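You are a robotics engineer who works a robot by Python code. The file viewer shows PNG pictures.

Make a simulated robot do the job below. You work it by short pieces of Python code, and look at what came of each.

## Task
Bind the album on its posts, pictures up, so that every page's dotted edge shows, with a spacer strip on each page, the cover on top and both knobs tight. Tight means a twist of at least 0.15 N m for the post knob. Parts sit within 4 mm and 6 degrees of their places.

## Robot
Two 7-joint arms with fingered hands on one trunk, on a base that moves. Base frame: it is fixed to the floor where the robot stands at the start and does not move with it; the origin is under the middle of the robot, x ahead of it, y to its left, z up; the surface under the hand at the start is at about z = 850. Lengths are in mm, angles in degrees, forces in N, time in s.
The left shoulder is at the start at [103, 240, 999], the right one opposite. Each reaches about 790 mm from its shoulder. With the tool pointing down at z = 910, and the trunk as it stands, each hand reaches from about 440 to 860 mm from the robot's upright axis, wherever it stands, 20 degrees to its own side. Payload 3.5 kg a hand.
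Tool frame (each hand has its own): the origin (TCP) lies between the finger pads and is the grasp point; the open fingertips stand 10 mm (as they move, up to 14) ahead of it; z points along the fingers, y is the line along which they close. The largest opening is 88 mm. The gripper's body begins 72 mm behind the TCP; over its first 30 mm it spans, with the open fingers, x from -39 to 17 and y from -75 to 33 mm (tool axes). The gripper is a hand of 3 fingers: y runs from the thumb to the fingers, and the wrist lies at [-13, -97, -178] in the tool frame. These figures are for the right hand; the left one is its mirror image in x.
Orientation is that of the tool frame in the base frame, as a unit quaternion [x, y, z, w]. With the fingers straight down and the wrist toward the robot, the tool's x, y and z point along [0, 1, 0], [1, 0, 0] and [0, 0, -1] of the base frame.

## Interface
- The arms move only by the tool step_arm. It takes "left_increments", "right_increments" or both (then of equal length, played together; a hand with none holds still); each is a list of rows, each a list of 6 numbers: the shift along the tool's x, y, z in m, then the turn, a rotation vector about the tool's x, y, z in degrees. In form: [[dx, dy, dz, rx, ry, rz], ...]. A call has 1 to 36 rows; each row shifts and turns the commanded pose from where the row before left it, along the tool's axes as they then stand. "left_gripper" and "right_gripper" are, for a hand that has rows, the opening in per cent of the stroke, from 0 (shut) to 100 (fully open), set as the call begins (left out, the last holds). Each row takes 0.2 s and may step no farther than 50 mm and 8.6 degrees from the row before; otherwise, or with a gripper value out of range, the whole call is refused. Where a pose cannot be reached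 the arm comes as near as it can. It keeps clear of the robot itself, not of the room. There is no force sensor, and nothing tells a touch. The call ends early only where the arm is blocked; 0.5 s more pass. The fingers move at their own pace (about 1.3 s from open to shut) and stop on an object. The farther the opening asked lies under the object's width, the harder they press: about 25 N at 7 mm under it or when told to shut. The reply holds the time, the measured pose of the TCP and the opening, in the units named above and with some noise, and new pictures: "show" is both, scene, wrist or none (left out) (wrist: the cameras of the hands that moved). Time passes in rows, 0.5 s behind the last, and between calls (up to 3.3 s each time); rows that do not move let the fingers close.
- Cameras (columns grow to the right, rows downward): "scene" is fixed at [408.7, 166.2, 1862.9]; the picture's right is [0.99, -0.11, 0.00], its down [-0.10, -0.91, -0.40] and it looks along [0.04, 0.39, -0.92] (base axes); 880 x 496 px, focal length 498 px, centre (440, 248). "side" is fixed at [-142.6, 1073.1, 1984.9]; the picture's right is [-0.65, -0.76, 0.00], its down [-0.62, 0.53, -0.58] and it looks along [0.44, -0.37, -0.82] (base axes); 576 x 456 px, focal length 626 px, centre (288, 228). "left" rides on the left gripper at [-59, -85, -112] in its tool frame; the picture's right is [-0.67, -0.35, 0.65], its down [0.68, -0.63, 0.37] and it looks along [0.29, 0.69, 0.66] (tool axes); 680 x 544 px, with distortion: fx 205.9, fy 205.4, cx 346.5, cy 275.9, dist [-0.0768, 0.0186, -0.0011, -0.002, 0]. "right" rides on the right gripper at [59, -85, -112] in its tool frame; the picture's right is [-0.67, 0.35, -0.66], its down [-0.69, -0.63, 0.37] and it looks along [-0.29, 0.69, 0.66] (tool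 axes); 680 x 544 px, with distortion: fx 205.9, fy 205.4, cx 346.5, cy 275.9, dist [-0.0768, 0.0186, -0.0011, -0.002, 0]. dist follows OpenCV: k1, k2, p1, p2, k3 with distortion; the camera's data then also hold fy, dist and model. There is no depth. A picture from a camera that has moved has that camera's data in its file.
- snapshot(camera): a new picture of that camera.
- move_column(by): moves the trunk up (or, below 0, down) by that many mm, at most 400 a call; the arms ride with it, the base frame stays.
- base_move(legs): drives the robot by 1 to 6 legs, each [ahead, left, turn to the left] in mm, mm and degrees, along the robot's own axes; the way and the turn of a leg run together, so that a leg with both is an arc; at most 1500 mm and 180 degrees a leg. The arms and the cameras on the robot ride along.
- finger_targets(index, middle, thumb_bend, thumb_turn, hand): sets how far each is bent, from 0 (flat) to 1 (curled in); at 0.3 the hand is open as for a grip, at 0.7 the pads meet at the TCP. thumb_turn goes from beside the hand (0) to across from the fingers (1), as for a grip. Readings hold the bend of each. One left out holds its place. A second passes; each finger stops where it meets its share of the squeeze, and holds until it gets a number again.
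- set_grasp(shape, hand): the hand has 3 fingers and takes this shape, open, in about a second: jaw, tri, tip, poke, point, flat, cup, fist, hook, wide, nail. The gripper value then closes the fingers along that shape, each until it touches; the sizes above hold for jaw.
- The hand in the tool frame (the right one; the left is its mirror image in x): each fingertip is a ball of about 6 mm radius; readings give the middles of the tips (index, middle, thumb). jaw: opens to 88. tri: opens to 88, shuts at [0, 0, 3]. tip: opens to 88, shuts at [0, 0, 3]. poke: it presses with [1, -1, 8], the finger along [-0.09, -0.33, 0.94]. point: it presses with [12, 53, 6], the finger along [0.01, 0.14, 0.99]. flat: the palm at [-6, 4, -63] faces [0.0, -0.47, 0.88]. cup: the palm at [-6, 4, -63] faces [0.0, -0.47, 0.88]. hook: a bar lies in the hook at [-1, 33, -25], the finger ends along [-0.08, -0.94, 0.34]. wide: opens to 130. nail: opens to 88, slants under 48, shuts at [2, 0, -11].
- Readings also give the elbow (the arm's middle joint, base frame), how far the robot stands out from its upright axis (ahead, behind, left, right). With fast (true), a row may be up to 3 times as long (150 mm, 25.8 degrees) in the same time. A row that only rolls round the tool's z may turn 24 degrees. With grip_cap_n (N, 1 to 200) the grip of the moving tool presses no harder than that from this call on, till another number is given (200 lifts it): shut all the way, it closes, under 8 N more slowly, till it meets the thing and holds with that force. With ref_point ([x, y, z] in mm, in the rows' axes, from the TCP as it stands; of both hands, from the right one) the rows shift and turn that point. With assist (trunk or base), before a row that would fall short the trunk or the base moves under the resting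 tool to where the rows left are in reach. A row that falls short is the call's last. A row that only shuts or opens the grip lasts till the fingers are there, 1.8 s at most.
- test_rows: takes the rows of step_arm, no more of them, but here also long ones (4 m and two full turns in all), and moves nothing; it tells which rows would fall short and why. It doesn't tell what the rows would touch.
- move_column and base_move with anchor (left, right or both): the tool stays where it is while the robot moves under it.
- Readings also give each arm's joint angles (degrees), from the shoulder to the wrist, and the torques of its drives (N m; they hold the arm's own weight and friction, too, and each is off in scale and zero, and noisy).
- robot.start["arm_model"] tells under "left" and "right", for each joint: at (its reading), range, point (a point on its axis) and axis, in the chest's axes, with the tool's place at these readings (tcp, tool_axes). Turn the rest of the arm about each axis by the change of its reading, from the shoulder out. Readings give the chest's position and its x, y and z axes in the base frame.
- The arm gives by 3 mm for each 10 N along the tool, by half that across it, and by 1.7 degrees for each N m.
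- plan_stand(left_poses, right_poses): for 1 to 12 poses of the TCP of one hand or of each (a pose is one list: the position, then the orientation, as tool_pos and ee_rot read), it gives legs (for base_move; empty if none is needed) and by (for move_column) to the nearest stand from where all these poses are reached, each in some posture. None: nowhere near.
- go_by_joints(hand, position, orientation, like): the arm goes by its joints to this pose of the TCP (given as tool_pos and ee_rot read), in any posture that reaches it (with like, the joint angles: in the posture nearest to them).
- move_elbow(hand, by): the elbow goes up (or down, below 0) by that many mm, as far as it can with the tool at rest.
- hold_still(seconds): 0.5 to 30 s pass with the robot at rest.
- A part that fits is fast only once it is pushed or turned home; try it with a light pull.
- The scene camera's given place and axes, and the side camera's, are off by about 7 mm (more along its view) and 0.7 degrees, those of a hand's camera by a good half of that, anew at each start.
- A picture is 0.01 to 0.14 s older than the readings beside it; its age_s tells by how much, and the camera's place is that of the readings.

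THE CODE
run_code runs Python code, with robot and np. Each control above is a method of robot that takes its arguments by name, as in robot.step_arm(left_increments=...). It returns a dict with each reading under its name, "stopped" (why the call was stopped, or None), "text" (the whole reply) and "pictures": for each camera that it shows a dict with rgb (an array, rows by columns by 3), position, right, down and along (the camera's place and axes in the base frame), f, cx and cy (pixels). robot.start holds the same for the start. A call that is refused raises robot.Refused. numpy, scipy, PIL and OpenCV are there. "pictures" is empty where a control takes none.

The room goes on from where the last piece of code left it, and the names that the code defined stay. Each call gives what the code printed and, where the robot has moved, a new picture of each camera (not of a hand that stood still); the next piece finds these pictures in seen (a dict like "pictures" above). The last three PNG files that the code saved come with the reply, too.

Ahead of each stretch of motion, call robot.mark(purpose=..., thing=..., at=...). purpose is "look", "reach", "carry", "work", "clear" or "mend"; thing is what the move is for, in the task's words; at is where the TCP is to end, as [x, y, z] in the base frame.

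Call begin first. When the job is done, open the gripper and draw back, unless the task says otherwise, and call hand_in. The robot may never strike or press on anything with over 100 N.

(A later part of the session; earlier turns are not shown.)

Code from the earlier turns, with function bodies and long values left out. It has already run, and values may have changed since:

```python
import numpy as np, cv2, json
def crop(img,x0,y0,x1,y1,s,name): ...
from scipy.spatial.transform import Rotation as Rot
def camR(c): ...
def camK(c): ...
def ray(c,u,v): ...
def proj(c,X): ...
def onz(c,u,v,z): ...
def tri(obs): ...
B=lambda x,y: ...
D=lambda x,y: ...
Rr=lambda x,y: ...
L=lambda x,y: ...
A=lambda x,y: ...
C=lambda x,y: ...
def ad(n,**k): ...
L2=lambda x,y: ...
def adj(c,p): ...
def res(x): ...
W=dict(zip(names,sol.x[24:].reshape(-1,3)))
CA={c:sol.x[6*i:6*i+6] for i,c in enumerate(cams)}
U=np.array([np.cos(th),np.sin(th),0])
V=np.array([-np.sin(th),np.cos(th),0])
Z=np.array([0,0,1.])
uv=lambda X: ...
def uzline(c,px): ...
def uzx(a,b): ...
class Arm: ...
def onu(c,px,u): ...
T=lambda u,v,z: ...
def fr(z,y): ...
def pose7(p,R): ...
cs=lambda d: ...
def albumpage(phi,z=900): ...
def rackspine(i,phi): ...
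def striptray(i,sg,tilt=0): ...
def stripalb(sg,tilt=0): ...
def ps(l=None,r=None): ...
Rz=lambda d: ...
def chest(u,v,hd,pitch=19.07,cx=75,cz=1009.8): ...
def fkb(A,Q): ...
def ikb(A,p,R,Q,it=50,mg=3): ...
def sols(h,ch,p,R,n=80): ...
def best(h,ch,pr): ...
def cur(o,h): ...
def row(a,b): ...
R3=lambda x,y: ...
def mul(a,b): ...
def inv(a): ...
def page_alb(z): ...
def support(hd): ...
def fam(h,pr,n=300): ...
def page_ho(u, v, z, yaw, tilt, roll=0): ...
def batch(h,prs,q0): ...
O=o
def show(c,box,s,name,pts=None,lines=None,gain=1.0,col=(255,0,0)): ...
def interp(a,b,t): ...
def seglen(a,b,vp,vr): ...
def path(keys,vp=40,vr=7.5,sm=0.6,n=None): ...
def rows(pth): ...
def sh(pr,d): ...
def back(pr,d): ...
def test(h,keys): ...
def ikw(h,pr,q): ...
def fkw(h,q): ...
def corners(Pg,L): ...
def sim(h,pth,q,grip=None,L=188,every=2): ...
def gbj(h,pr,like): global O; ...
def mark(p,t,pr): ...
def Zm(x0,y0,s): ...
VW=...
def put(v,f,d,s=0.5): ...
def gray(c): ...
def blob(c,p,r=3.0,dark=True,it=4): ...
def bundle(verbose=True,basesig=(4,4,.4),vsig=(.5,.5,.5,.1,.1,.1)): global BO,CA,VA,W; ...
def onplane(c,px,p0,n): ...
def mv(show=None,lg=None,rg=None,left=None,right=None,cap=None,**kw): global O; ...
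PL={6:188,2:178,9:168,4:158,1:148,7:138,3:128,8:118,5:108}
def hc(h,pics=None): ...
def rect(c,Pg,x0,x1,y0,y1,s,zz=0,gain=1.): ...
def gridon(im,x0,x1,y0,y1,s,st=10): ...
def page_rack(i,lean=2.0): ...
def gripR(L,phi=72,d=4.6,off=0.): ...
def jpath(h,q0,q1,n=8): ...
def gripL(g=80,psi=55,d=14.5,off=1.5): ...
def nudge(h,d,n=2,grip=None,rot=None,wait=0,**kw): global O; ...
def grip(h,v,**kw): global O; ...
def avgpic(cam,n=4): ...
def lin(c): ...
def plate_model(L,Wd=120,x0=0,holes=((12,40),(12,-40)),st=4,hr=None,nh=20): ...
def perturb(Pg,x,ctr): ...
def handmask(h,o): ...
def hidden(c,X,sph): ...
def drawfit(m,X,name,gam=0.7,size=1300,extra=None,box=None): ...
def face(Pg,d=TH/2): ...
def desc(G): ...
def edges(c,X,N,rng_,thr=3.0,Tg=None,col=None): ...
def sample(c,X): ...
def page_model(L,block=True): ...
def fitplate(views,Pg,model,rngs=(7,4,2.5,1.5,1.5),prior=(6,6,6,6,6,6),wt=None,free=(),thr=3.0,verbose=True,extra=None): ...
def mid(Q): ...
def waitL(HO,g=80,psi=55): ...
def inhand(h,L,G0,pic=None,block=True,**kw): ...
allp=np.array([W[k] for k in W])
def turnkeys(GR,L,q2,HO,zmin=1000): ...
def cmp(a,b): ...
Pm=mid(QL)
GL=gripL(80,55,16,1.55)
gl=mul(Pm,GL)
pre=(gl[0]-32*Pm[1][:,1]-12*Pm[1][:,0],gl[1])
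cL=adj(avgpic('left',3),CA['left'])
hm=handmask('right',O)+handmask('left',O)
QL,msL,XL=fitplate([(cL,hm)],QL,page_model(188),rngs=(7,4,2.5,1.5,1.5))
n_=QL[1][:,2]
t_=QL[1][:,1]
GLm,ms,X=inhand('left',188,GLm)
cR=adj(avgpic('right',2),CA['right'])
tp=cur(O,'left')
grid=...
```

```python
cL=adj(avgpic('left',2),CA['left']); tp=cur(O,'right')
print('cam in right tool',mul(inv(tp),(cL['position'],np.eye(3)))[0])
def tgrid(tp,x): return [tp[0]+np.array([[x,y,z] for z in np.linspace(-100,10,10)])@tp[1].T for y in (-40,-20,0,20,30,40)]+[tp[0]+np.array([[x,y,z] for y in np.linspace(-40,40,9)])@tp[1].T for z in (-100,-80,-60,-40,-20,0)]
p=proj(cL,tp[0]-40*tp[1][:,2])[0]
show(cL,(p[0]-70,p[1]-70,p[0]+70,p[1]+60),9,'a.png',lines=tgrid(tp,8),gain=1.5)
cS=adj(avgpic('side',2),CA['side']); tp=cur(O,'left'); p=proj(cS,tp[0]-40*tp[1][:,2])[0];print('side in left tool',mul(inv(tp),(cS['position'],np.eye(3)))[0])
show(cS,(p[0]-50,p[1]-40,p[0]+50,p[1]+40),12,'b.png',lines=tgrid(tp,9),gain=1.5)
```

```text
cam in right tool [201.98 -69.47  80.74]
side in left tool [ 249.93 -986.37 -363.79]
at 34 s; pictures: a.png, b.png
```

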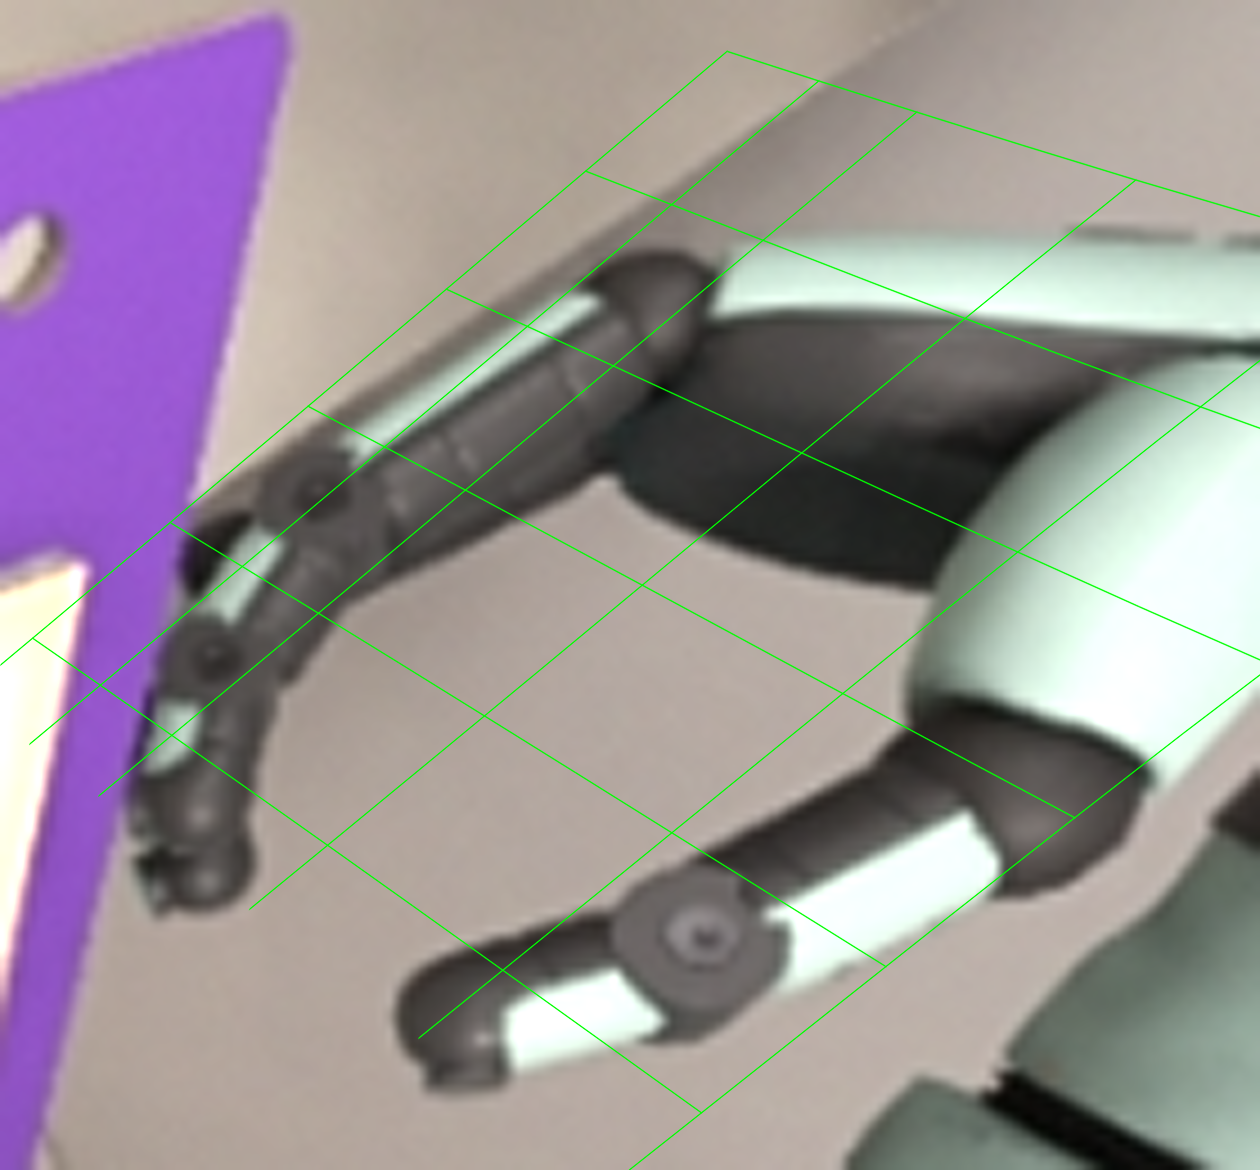

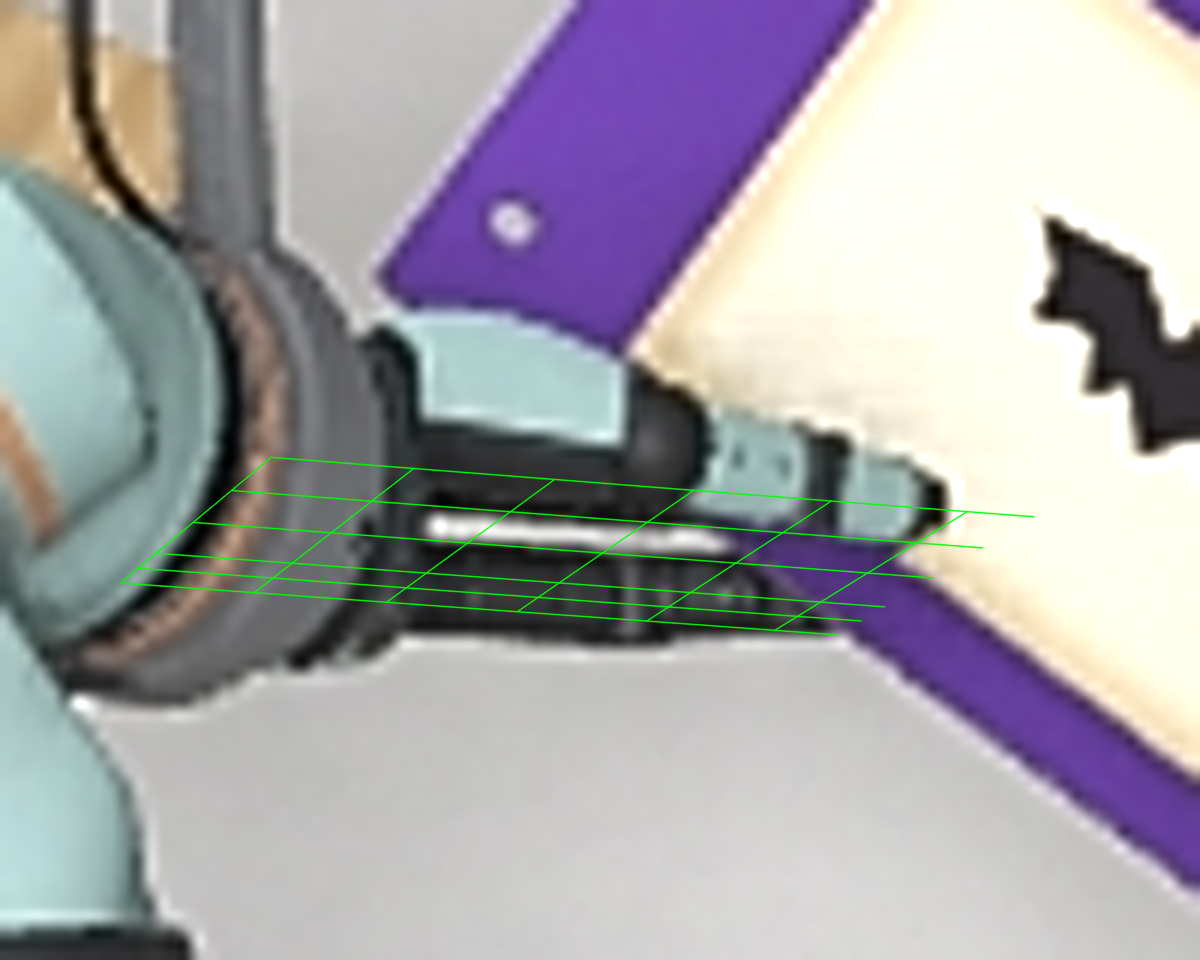

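```python
def album():
    p1,p2=W['post1 top'],W['post2 top']; b=p2-p1;b[2]=0;b/=np.linalg.norm(b); m=(p1+p2)/2
    return np.r_[m[:2],0.],np.stack([np.cross(b,Z),b,Z],1)
AL=album(); pm=AL[0]; aa,bb=AL[1][:,0],AL[1][:,1]; ZT=908.5
def page_alb(z,pitch=0,roll=0):
    """hole line's middle at height z over the posts; pitch>0: dotted edge up; roll>0: near edge up"""
    R=AL[1]@Rot.from_euler('yx',[-pitch,-roll],degrees=True).as_matrix()
    return AL[0]+z*Z-12*R[:,0],R
hov=mul(page_alb(ZT+32),GLm); k1=sh(hov,45*Z+10*aa-10*bb)
low=mul(page_alb(891),GLm)
test('left',[k1,hov,low])
sim('left',path([cur(O,'left'),k1,hov,low]),O['left_joint angles'],GLm,every=3)
def rack_grip(i,phi=68,d=5.0,off=0.):
    Pr=page_rack(i,0); return mul((Pr[0]+1.2*V,Pr[1]),gripR(PL[i],phi,d,off))
def retkeys(i,phi=68):
    g=rack_grip(i,phi); pre=sh(g,70*Z-25*U); q2,e=ikw('right',pre,[125,50,-82,55,-66,92,60]); ks=jpath('right',O['right_joint angles'],q2,6)
    return [sh(k,max(0,1060-k[0][2])*Z) for k in ks]+[pre,sh(g,28*Z-4*U)]
rk=retkeys(2); test('right',rk); print([uv(k[0]).round() for k in rk])
```

```text
every row is in reach
0 [   8.  107.   42.  108.  -67.  122. -139.] e=0.1 tcp[ 540.  470. 1080.] elb[ 465.  779. 1094.] wr[ 640.  585. 1215.] n[-0.4  0.2  0.9] min[ 422.  360. 1038.]
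3 [   7.   89.   52.  116.  -78.  126. -119.] e=0.0 tcp[ 535.  499. 1060.] elb[ 452.  804. 1005.] wr[ 608.  642. 1184.] n[-0.3  0.1  0.9] min[ 429.  376. 1027.]
6 [   0.   72.   67.  123.  -87.  130. -101.] e=0.0 tcp[ 529.  535. 1035.] elb[409. 814. 931.] wr[ 559.  701. 1149.] n[-0.2  0.   1. ] min[ 429.  389. 1014.]
9 [ -7.  59.  79. 129. -94. 133. -88.] e=0.0 tcp[ 523.  572. 1009.] elb[353. 811. 882.] wr[ 503.  742. 1118.] n[-0.1 -0.   1. ] min[ 444.  421. 1000.]
12 [ -13.   48.   85.  134. -101.  134.  -80.] e=0.0 tcp[520. 606. 976.] elb[295. 797. 849.] wr[ 456.  765. 1085.] n[-0. -0.  1.] min[470. 468. 976.]
15 [ -18.   35.   73.  135. -110.  127.  -92.] e=0.0 tcp[530. 613. 890.] elb[241. 765. 816.] wr[463. 771. 999.] n[-0. -0.  1.] min[482. 477. 891.]
every row is in reach
[array([ 563.,  313., 1091.]), array([ 621.,  284., 1082.]), array([ 668.,  245., 1069.]), array([ 700.,  202., 1060.]), array([ 720.,  160., 1060.]), array([ 733.,  122., 1040.]), array([754., 122., 998.])]
at 34 s; pictures: scene, side
```

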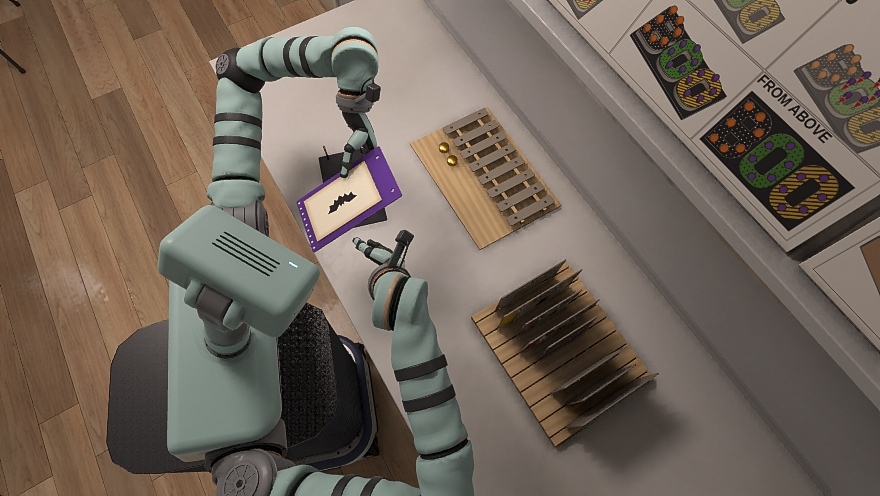

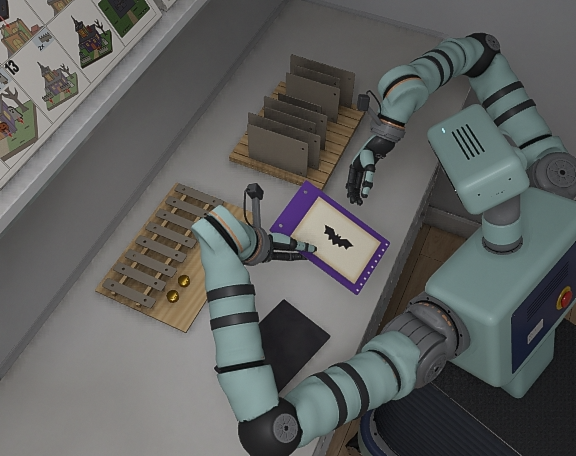

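```python
a0=cur(O,'left'); m1=interp(a0,k1,0.42)
mark('carry','longest page',low)
mv(right=rk,left=[a0,(sh(a0,[0,0,0.01]),0.002,7),m1],rg=19,vp=38,vr=7.5)
print(uv(np.array(O['left_elbow'])),uv(np.array(O['right_elbow'])))
```

```text
t=40.4 left rows 29 err [-1.06  0.78  1.65] [-0.1  -0.28 -0.05] open 0.2 q [0.9, 75.5, 64.7, 122.4, -84.3, 128.6, -103.7]
t=40.4 right rows 29 err [-1.04 -0.59  4.3 ] [ 0.01 -0.2  -0.33] open 14.3 q [124.4, 42.2, -83.5, 57.5, -65.6, 78.8, 78.7]
[417.01 813.59 947.2 ] [ 423.55  -56.38 1124.  ]
at 40 s; pictures: scene, right, left, side
```

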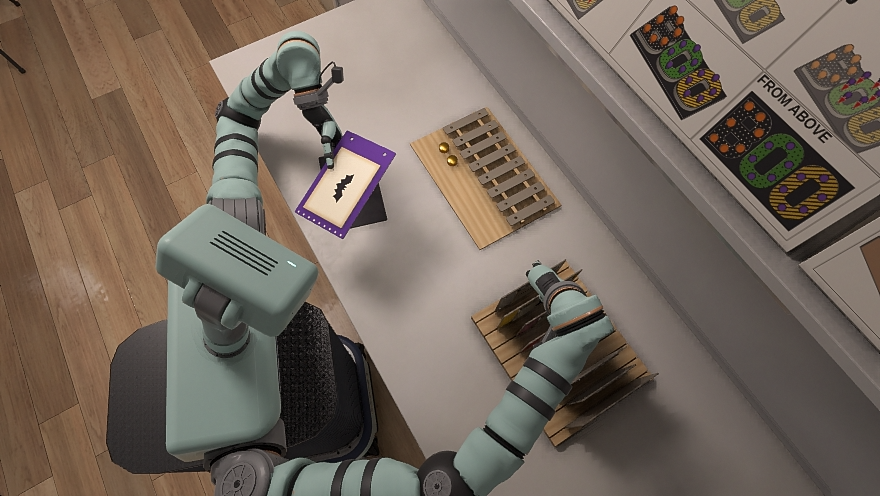

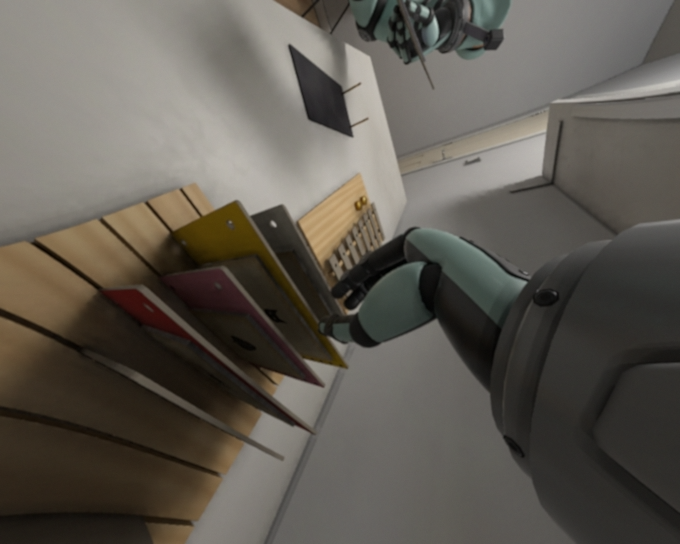

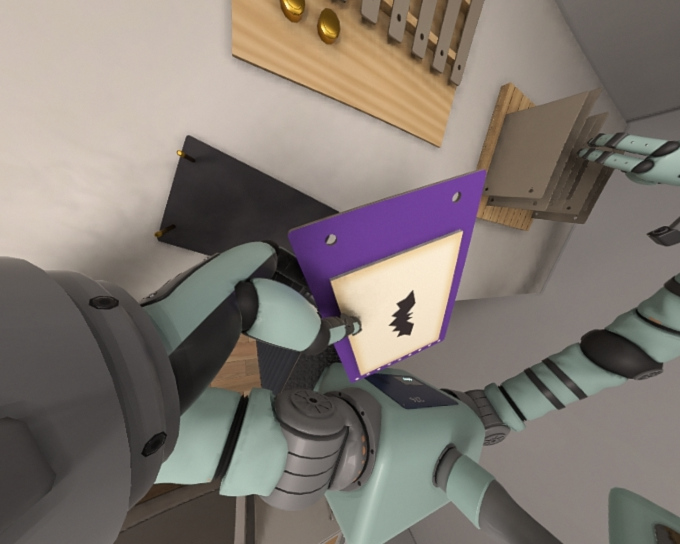

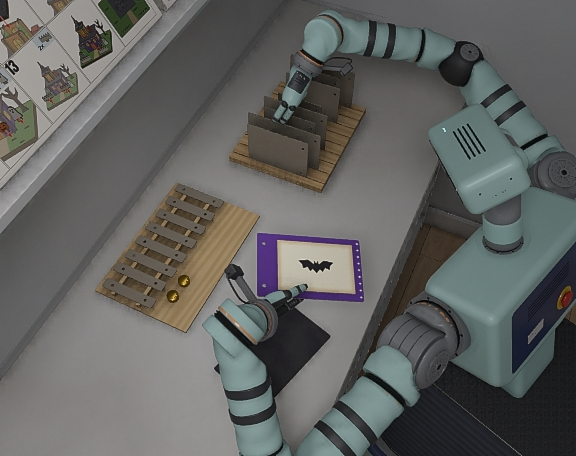

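```python
ch=(np.array(O['chest position']),np.array(O['chest axes']).T)
pl=avgpic('left',4); VW['left3']=('left',pl,1); c=adj(pl,CA['left'])
GLm,ms,X=inhand('left',188,GLm,pic=pl)
show(c,(140,120,260,260),9,'a.png',allp,gain=1.3)
def clear(h,pth,q):
    best_=1e9
    for pr in pth:
        q,e=ikw(h,pr,q); pw=fkw(h,q)[1]
        pts=np.array([uv(a+(b-a)*t) for a,b in ((pw[1],pw[3]),(pw[3],pw[4])) for t in np.linspace(0,1,8)])
        d=np.hypot(np.maximum(420-pts[:,0],0),np.maximum(pts[:,2]-850,0)).min(); best_=min(best_,d)
    return round(best_),q.round(),uv(pw[3]).round()
hov=mul(page_alb(ZT+32),GLm)
for dz,db in ((45,10),(70,10),(70,30),(90,20)):
    k1=sh(hov,dz*Z+10*aa-db*bb); print(dz,db,clear('left',path([cur(O,'left'),k1,hov,low],vp=15,vr=3),O['left_joint angles']))
```

```text
fit 0:45/-0.13/0.16 1:23/-0.11/0.23 2:28/+0.02/0.12 3:17/-0.07/0.14 4:20/-0.03/0.15 5:20/-0.03/0.29 6:32/+0.25/0.25 7:21/+0.20/0.20 8:22/-0.08/0.08 9:22/-0.03/0.10 extra [-0.36  0.27]
left pos [ 75.7 -44.6   0.9] z_tool [ 0.82  0.57 -0.06] y_tool [-0.07 -0.01 -1.  ]
45 10 (75, array([ -19.,   35.,   71.,  134., -109.,  125.,  -92.]), array([236., 767., 822.]))
70 10 (76, array([ -18.,   35.,   72.,  134., -109.,  125.,  -92.]), array([237., 766., 821.]))
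70 30 (76, array([ -18.,   35.,   72.,  134., -110.,  126.,  -92.]), array([239., 765., 819.]))
90 20 (77, array([ -18.,   35.,   72.,  134., -110.,  126.,  -92.]), array([239., 765., 819.]))
at 40 s; pictures: a.png
```

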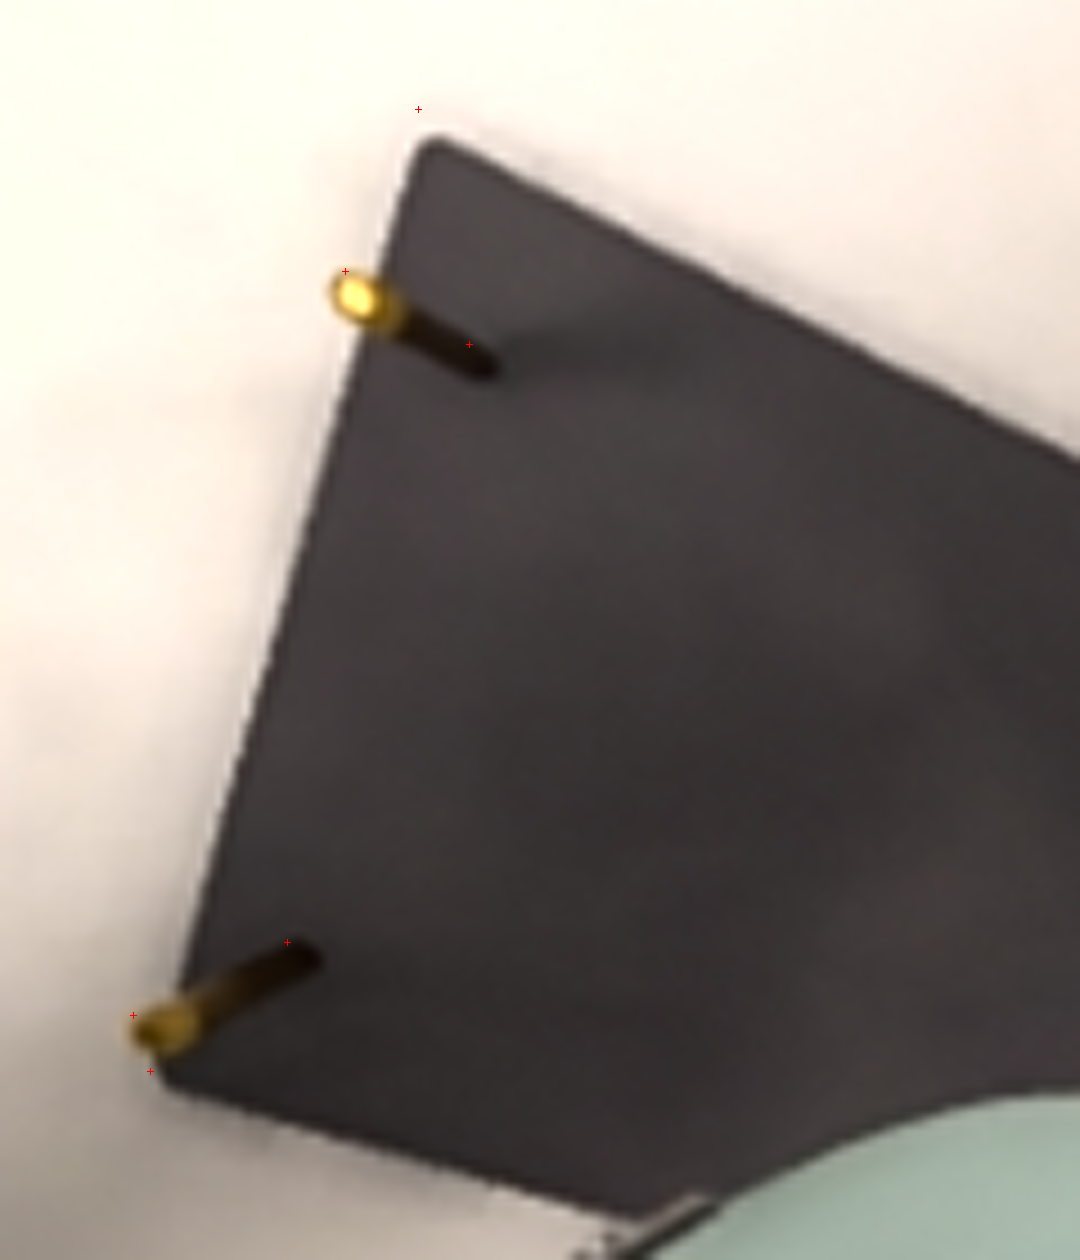

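```python
put('left3',Zm(140,120,9),{'post2 top':(352,293),'post2 base':(483,364),'post1 top':(146,1033),'post1 base':(303,955),'back FL':(425,128),'back NL':(160,1085)},0.4)
k1=sh(hov,55*Z+8*aa-12*bb)
mv(left=[k1,(hov,20,5)],vp=30,vr=6)
print(uv(np.array(O['left_elbow'])))
pl=avgpic('left',4); VW['left4']=('left',pl,1); c=adj(pl,CA['left'])
GLm,ms,X=inhand('left',188,GLm,pic=pl); drawfit(ms[0],X,'a.png',extra=allp,box=(250,150,510,400))
```

```text
t=43.5 left rows 13 err [ 0.62 -0.69 -0.31] [ 0.15  0.21 -0.06] open 0.2 q [-16.3, 42.6, 80.5, 133.5, -102.4, 128.6, -84.0]
[265.19 788.06 837.  ]
  fit 0:44/-0.10/0.13 1:23/+0.04/0.22 2:27/-0.03/0.14 3:27/-0.14/0.15 4:20/-0.02/0.14 5:20/-0.03/0.16 6:32/+0.29/0.29 7:19/+0.19/0.19 8:22/-0.00/0.06 9:22/-0.06/0.16 extra [-0.27  0.29]
left pos [ 77.5 -44.1   0.8] z_tool [ 0.82  0.57 -0.06] y_tool [-0.08  0.02 -1.  ]
at 43 s; pictures: scene, left, side, a.png
```

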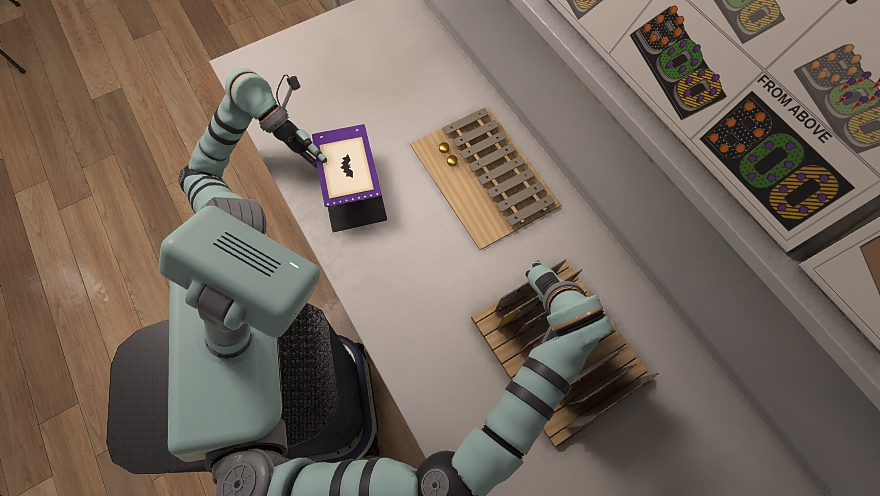

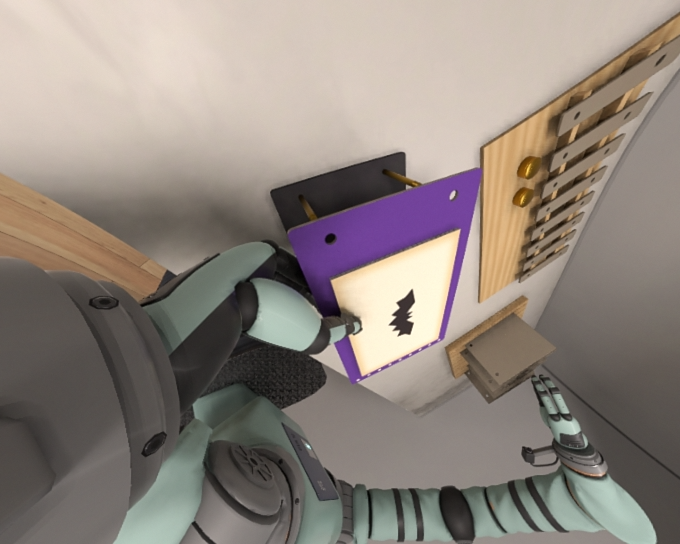

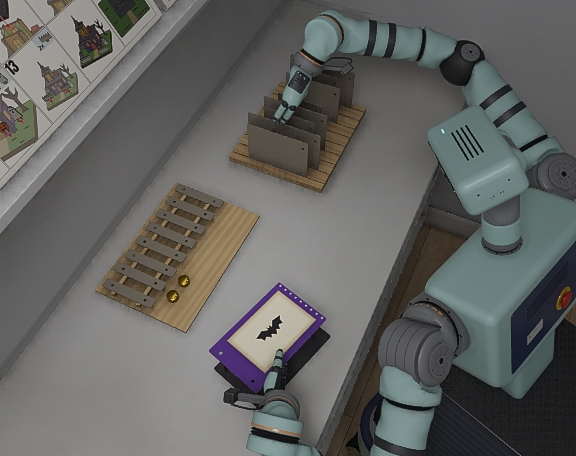

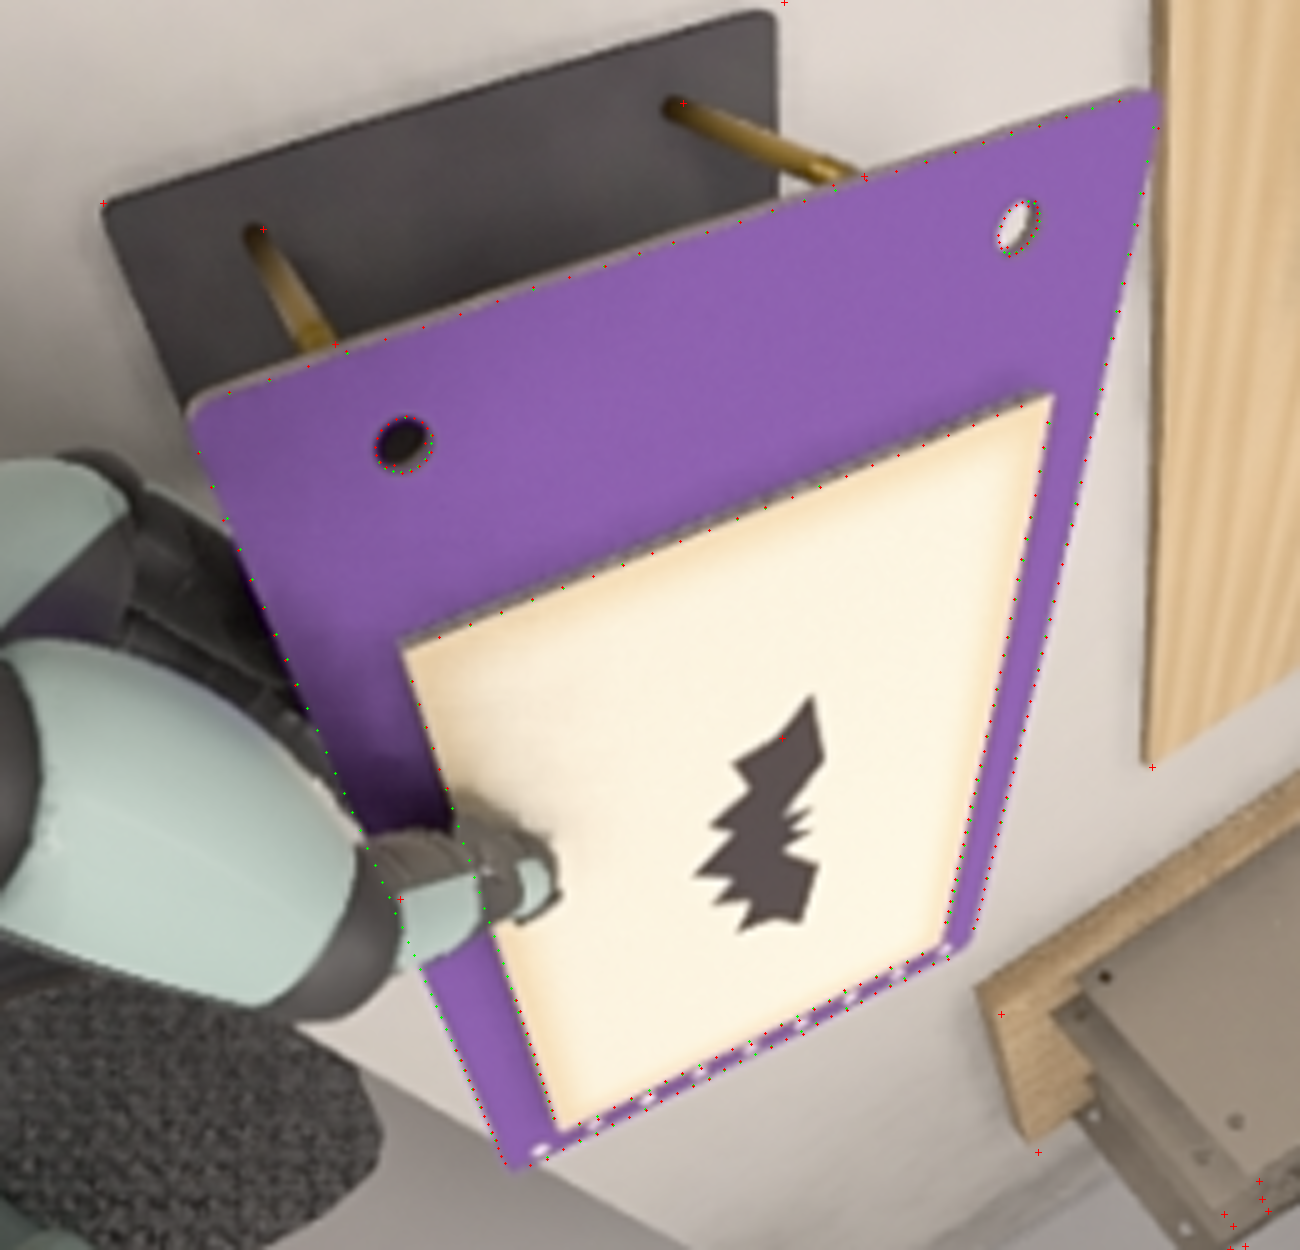

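```python
show(c,(262,142,432,232),9,'a.png',allp,gain=1.5)
show(c,(470,20,680,310),5,'b.png',allp,gain=1.2)
show(adj(VW['left3'][1],CA['left']),(220,0,500,160),5,'c.png',allp,gain=1.2)
```

```text
at 43 s; pictures: a.png, b.png, c.png
```

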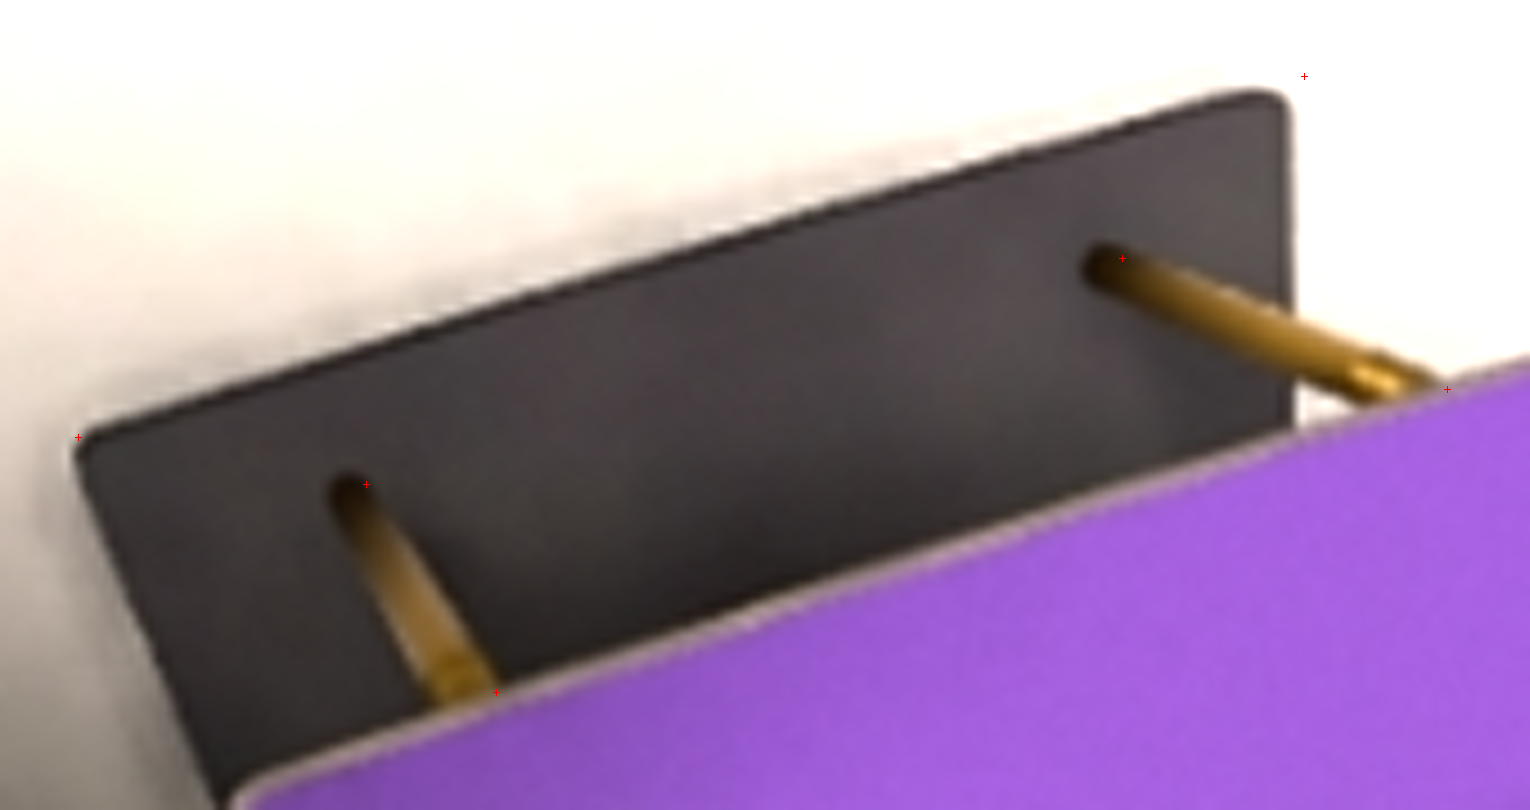

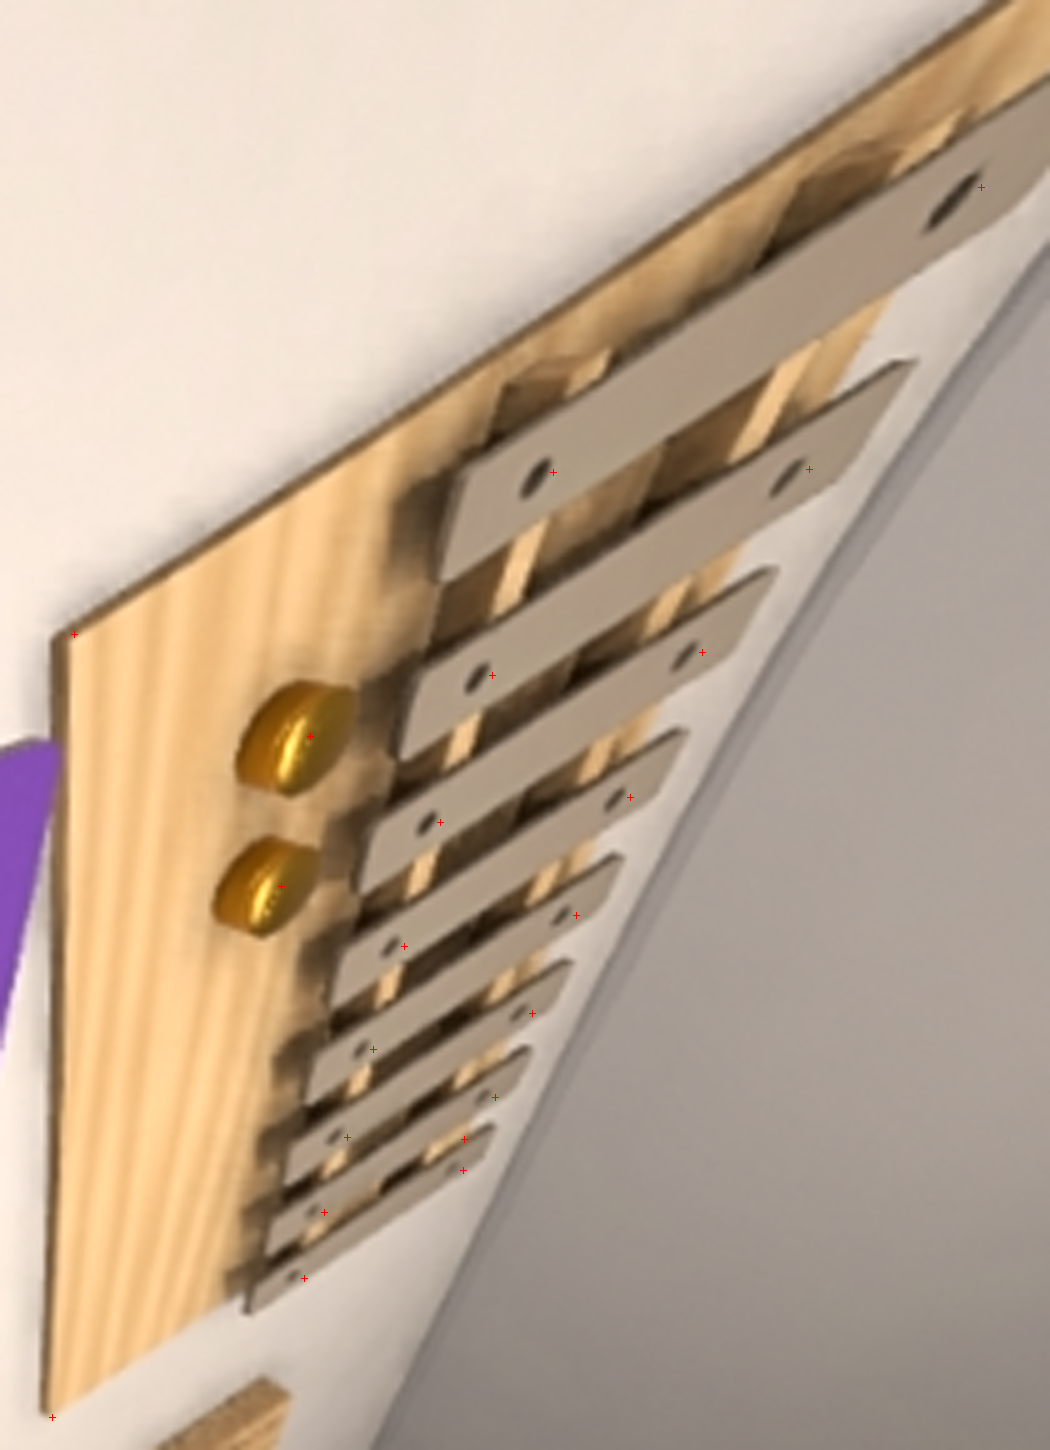

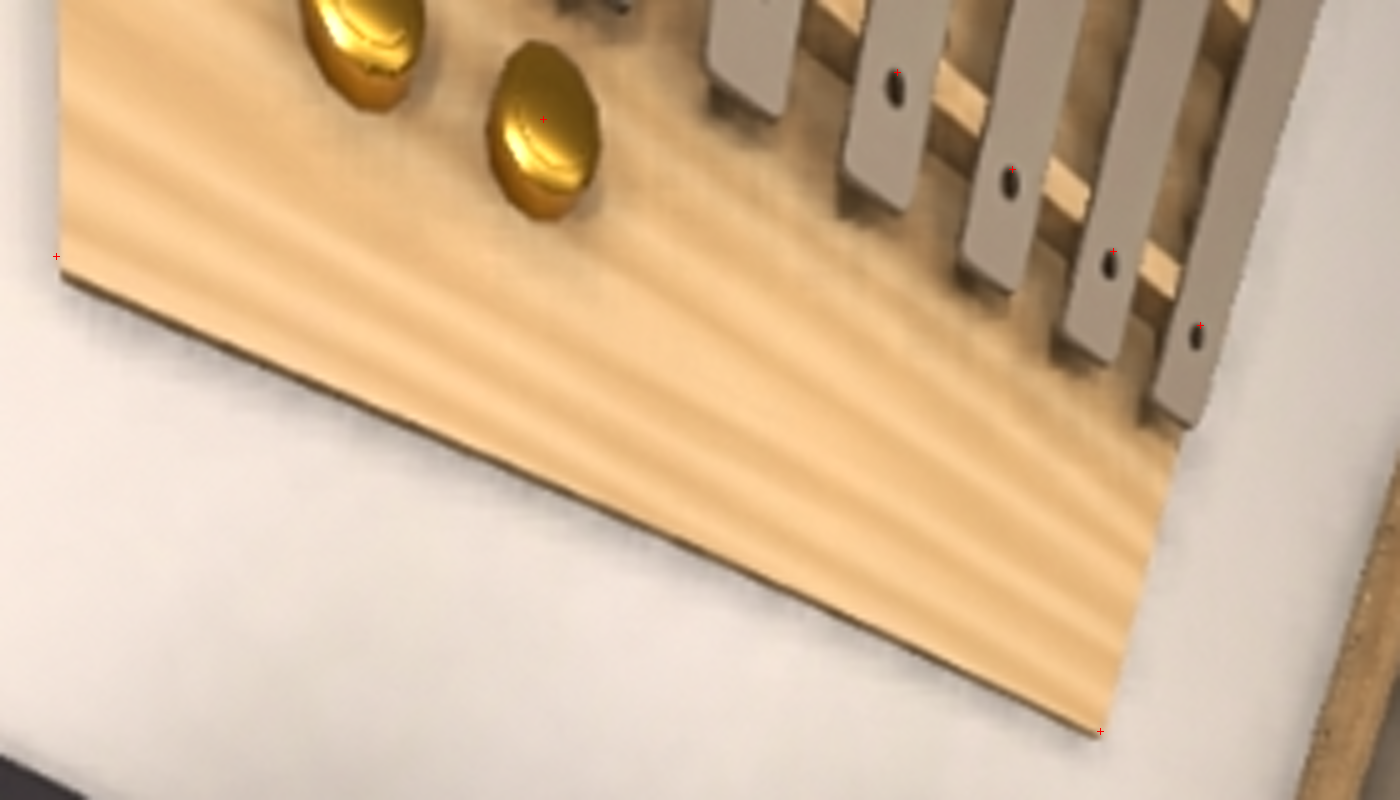

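```python
put('left4',Zm(262,142,9),{'post1 base':(350,495),'post2 base':(1107,266),'back NL':(70,441),'back FL':(1290,78)},0.4)
put('left4',Zm(470,20,5),{'s1n':(536,477),'s1f':(954,200),'s2n':(477,678),'s2f':(788,478),'s3n':(427,823),'s3f':(684,656),'s4n':(391,947),'s4f':(615,800),'s5n':(361,1050),'s5f':(562,916),'s6n':(335,1136),'s6f':(519,1013),'s7n':(313,1211),'s7f':(483,1098),'s8n':(293,1277),'tray a':(66,638),'tray b':(50,1413)},0.4)
put('left3',Zm(220,0,5),{'s5n':(895,88),'s6n':(1010,183),'s7n':(1109,265),'s8n':(1197,337),'tray a':(62,269),'tray b':(1102,734)},0.4)
bundle(); allp=np.array([W[k] for k in W])
for k in ('post1 base','post1 top','post2 top','back NL','back FL','back FR','back NR','s1n','s8n','p2n','p9n','tray a'):print(k,uv(W[k]))
```

```text
scene [ 1.29 -0.52  0.03 -0.57 -0.06  0.11] +- [2.43 2.5  1.71 0.13 0.13 0.09]
side [ 3.87 -1.49  5.53  0.35 -0.22 -0.01] +- [2.72 3.16 2.27 0.13 0.12 0.09]
left [ 4.58 -2.19 -1.05 -0.06  0.45  0.11] +- [0.41 0.37 0.67 0.08 0.08 0.08]
right [ 2.82  4.33  1.61 -0.23 -0.17 -0.09] +- [0.48 0.53 0.82 0.1  0.1  0.08]
base [-0.04  1.01  0.02] tips [array([-0.56,  0.75,  0.94, -0.08, -1.64, -1.33]), array([ 0.52,  2.78, -0.91, -0.69,  0.37, -1.09])]
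scene0 46 rms px 0.34 worst p4n 1.4 
side0 48 rms px 0.3 worst p8f 1.3 
left0 36 rms px 0.4 worst p1f 1.3 [-0.24  0.32 -0.21 -0.03 -0.08 -0.01]
right0 16 rms px 0.27 worst p4n 0.8 [ 0.23  0.07  0.33 -0.06  0.09  0.02]
left1 31 rms px 0.18 worst tray b 1.0 [ 0.4   0.1   0.26 -0.03  0.1  -0.04]
right1 21 rms px 0.13 worst tray b 0.3 [ 0.12  0.02 -0.6   0.01 -0.06  0.  ]
right2 25 rms px 0.37 worst p2n 0.9 [-0.11  0.21 -0.3  -0.   -0.   -0.04]
right3 9 rms px 0.26 worst p7f 0.7 [-0.14 -0.45  0.32  0.07 -0.02  0.  ]
left2 23 rms px 0.13 worst tray b 0.3 [ 0.14 -0.37  0.14  0.01 -0.02  0.04]
left3 12 rms px 0.22 worst post2 top 0.5 [-0.12 -0.22 -0.31  0.14 -0.06 -0.  ]
left4 21 rms px 0.19 worst tray b 0.7 [ 0.14  0.13 -0.15 -0.08  0.12  0.01]
post1 base [552.28 674.11 854.84]
post1 top [552.34 674.1  909.05]
post2 top [628.68 650.5  909.05]
back NL [533.65 691.67 852.39]
back FL [654.05 655.33 852.99]
back FR [594.94 462.27 852.52]
back NR [475.24 499.77 853.1 ]
s1n [843.92 590.13 871.37]
s8n [838.   310.82 871.4 ]
p2n [663.63 120.73 976.28]
p9n [ 668.6  -102.52  976.17]
tray a [740.03 611.96 854.06]
at 43 s; pictures: none, as the robot has not moved
```

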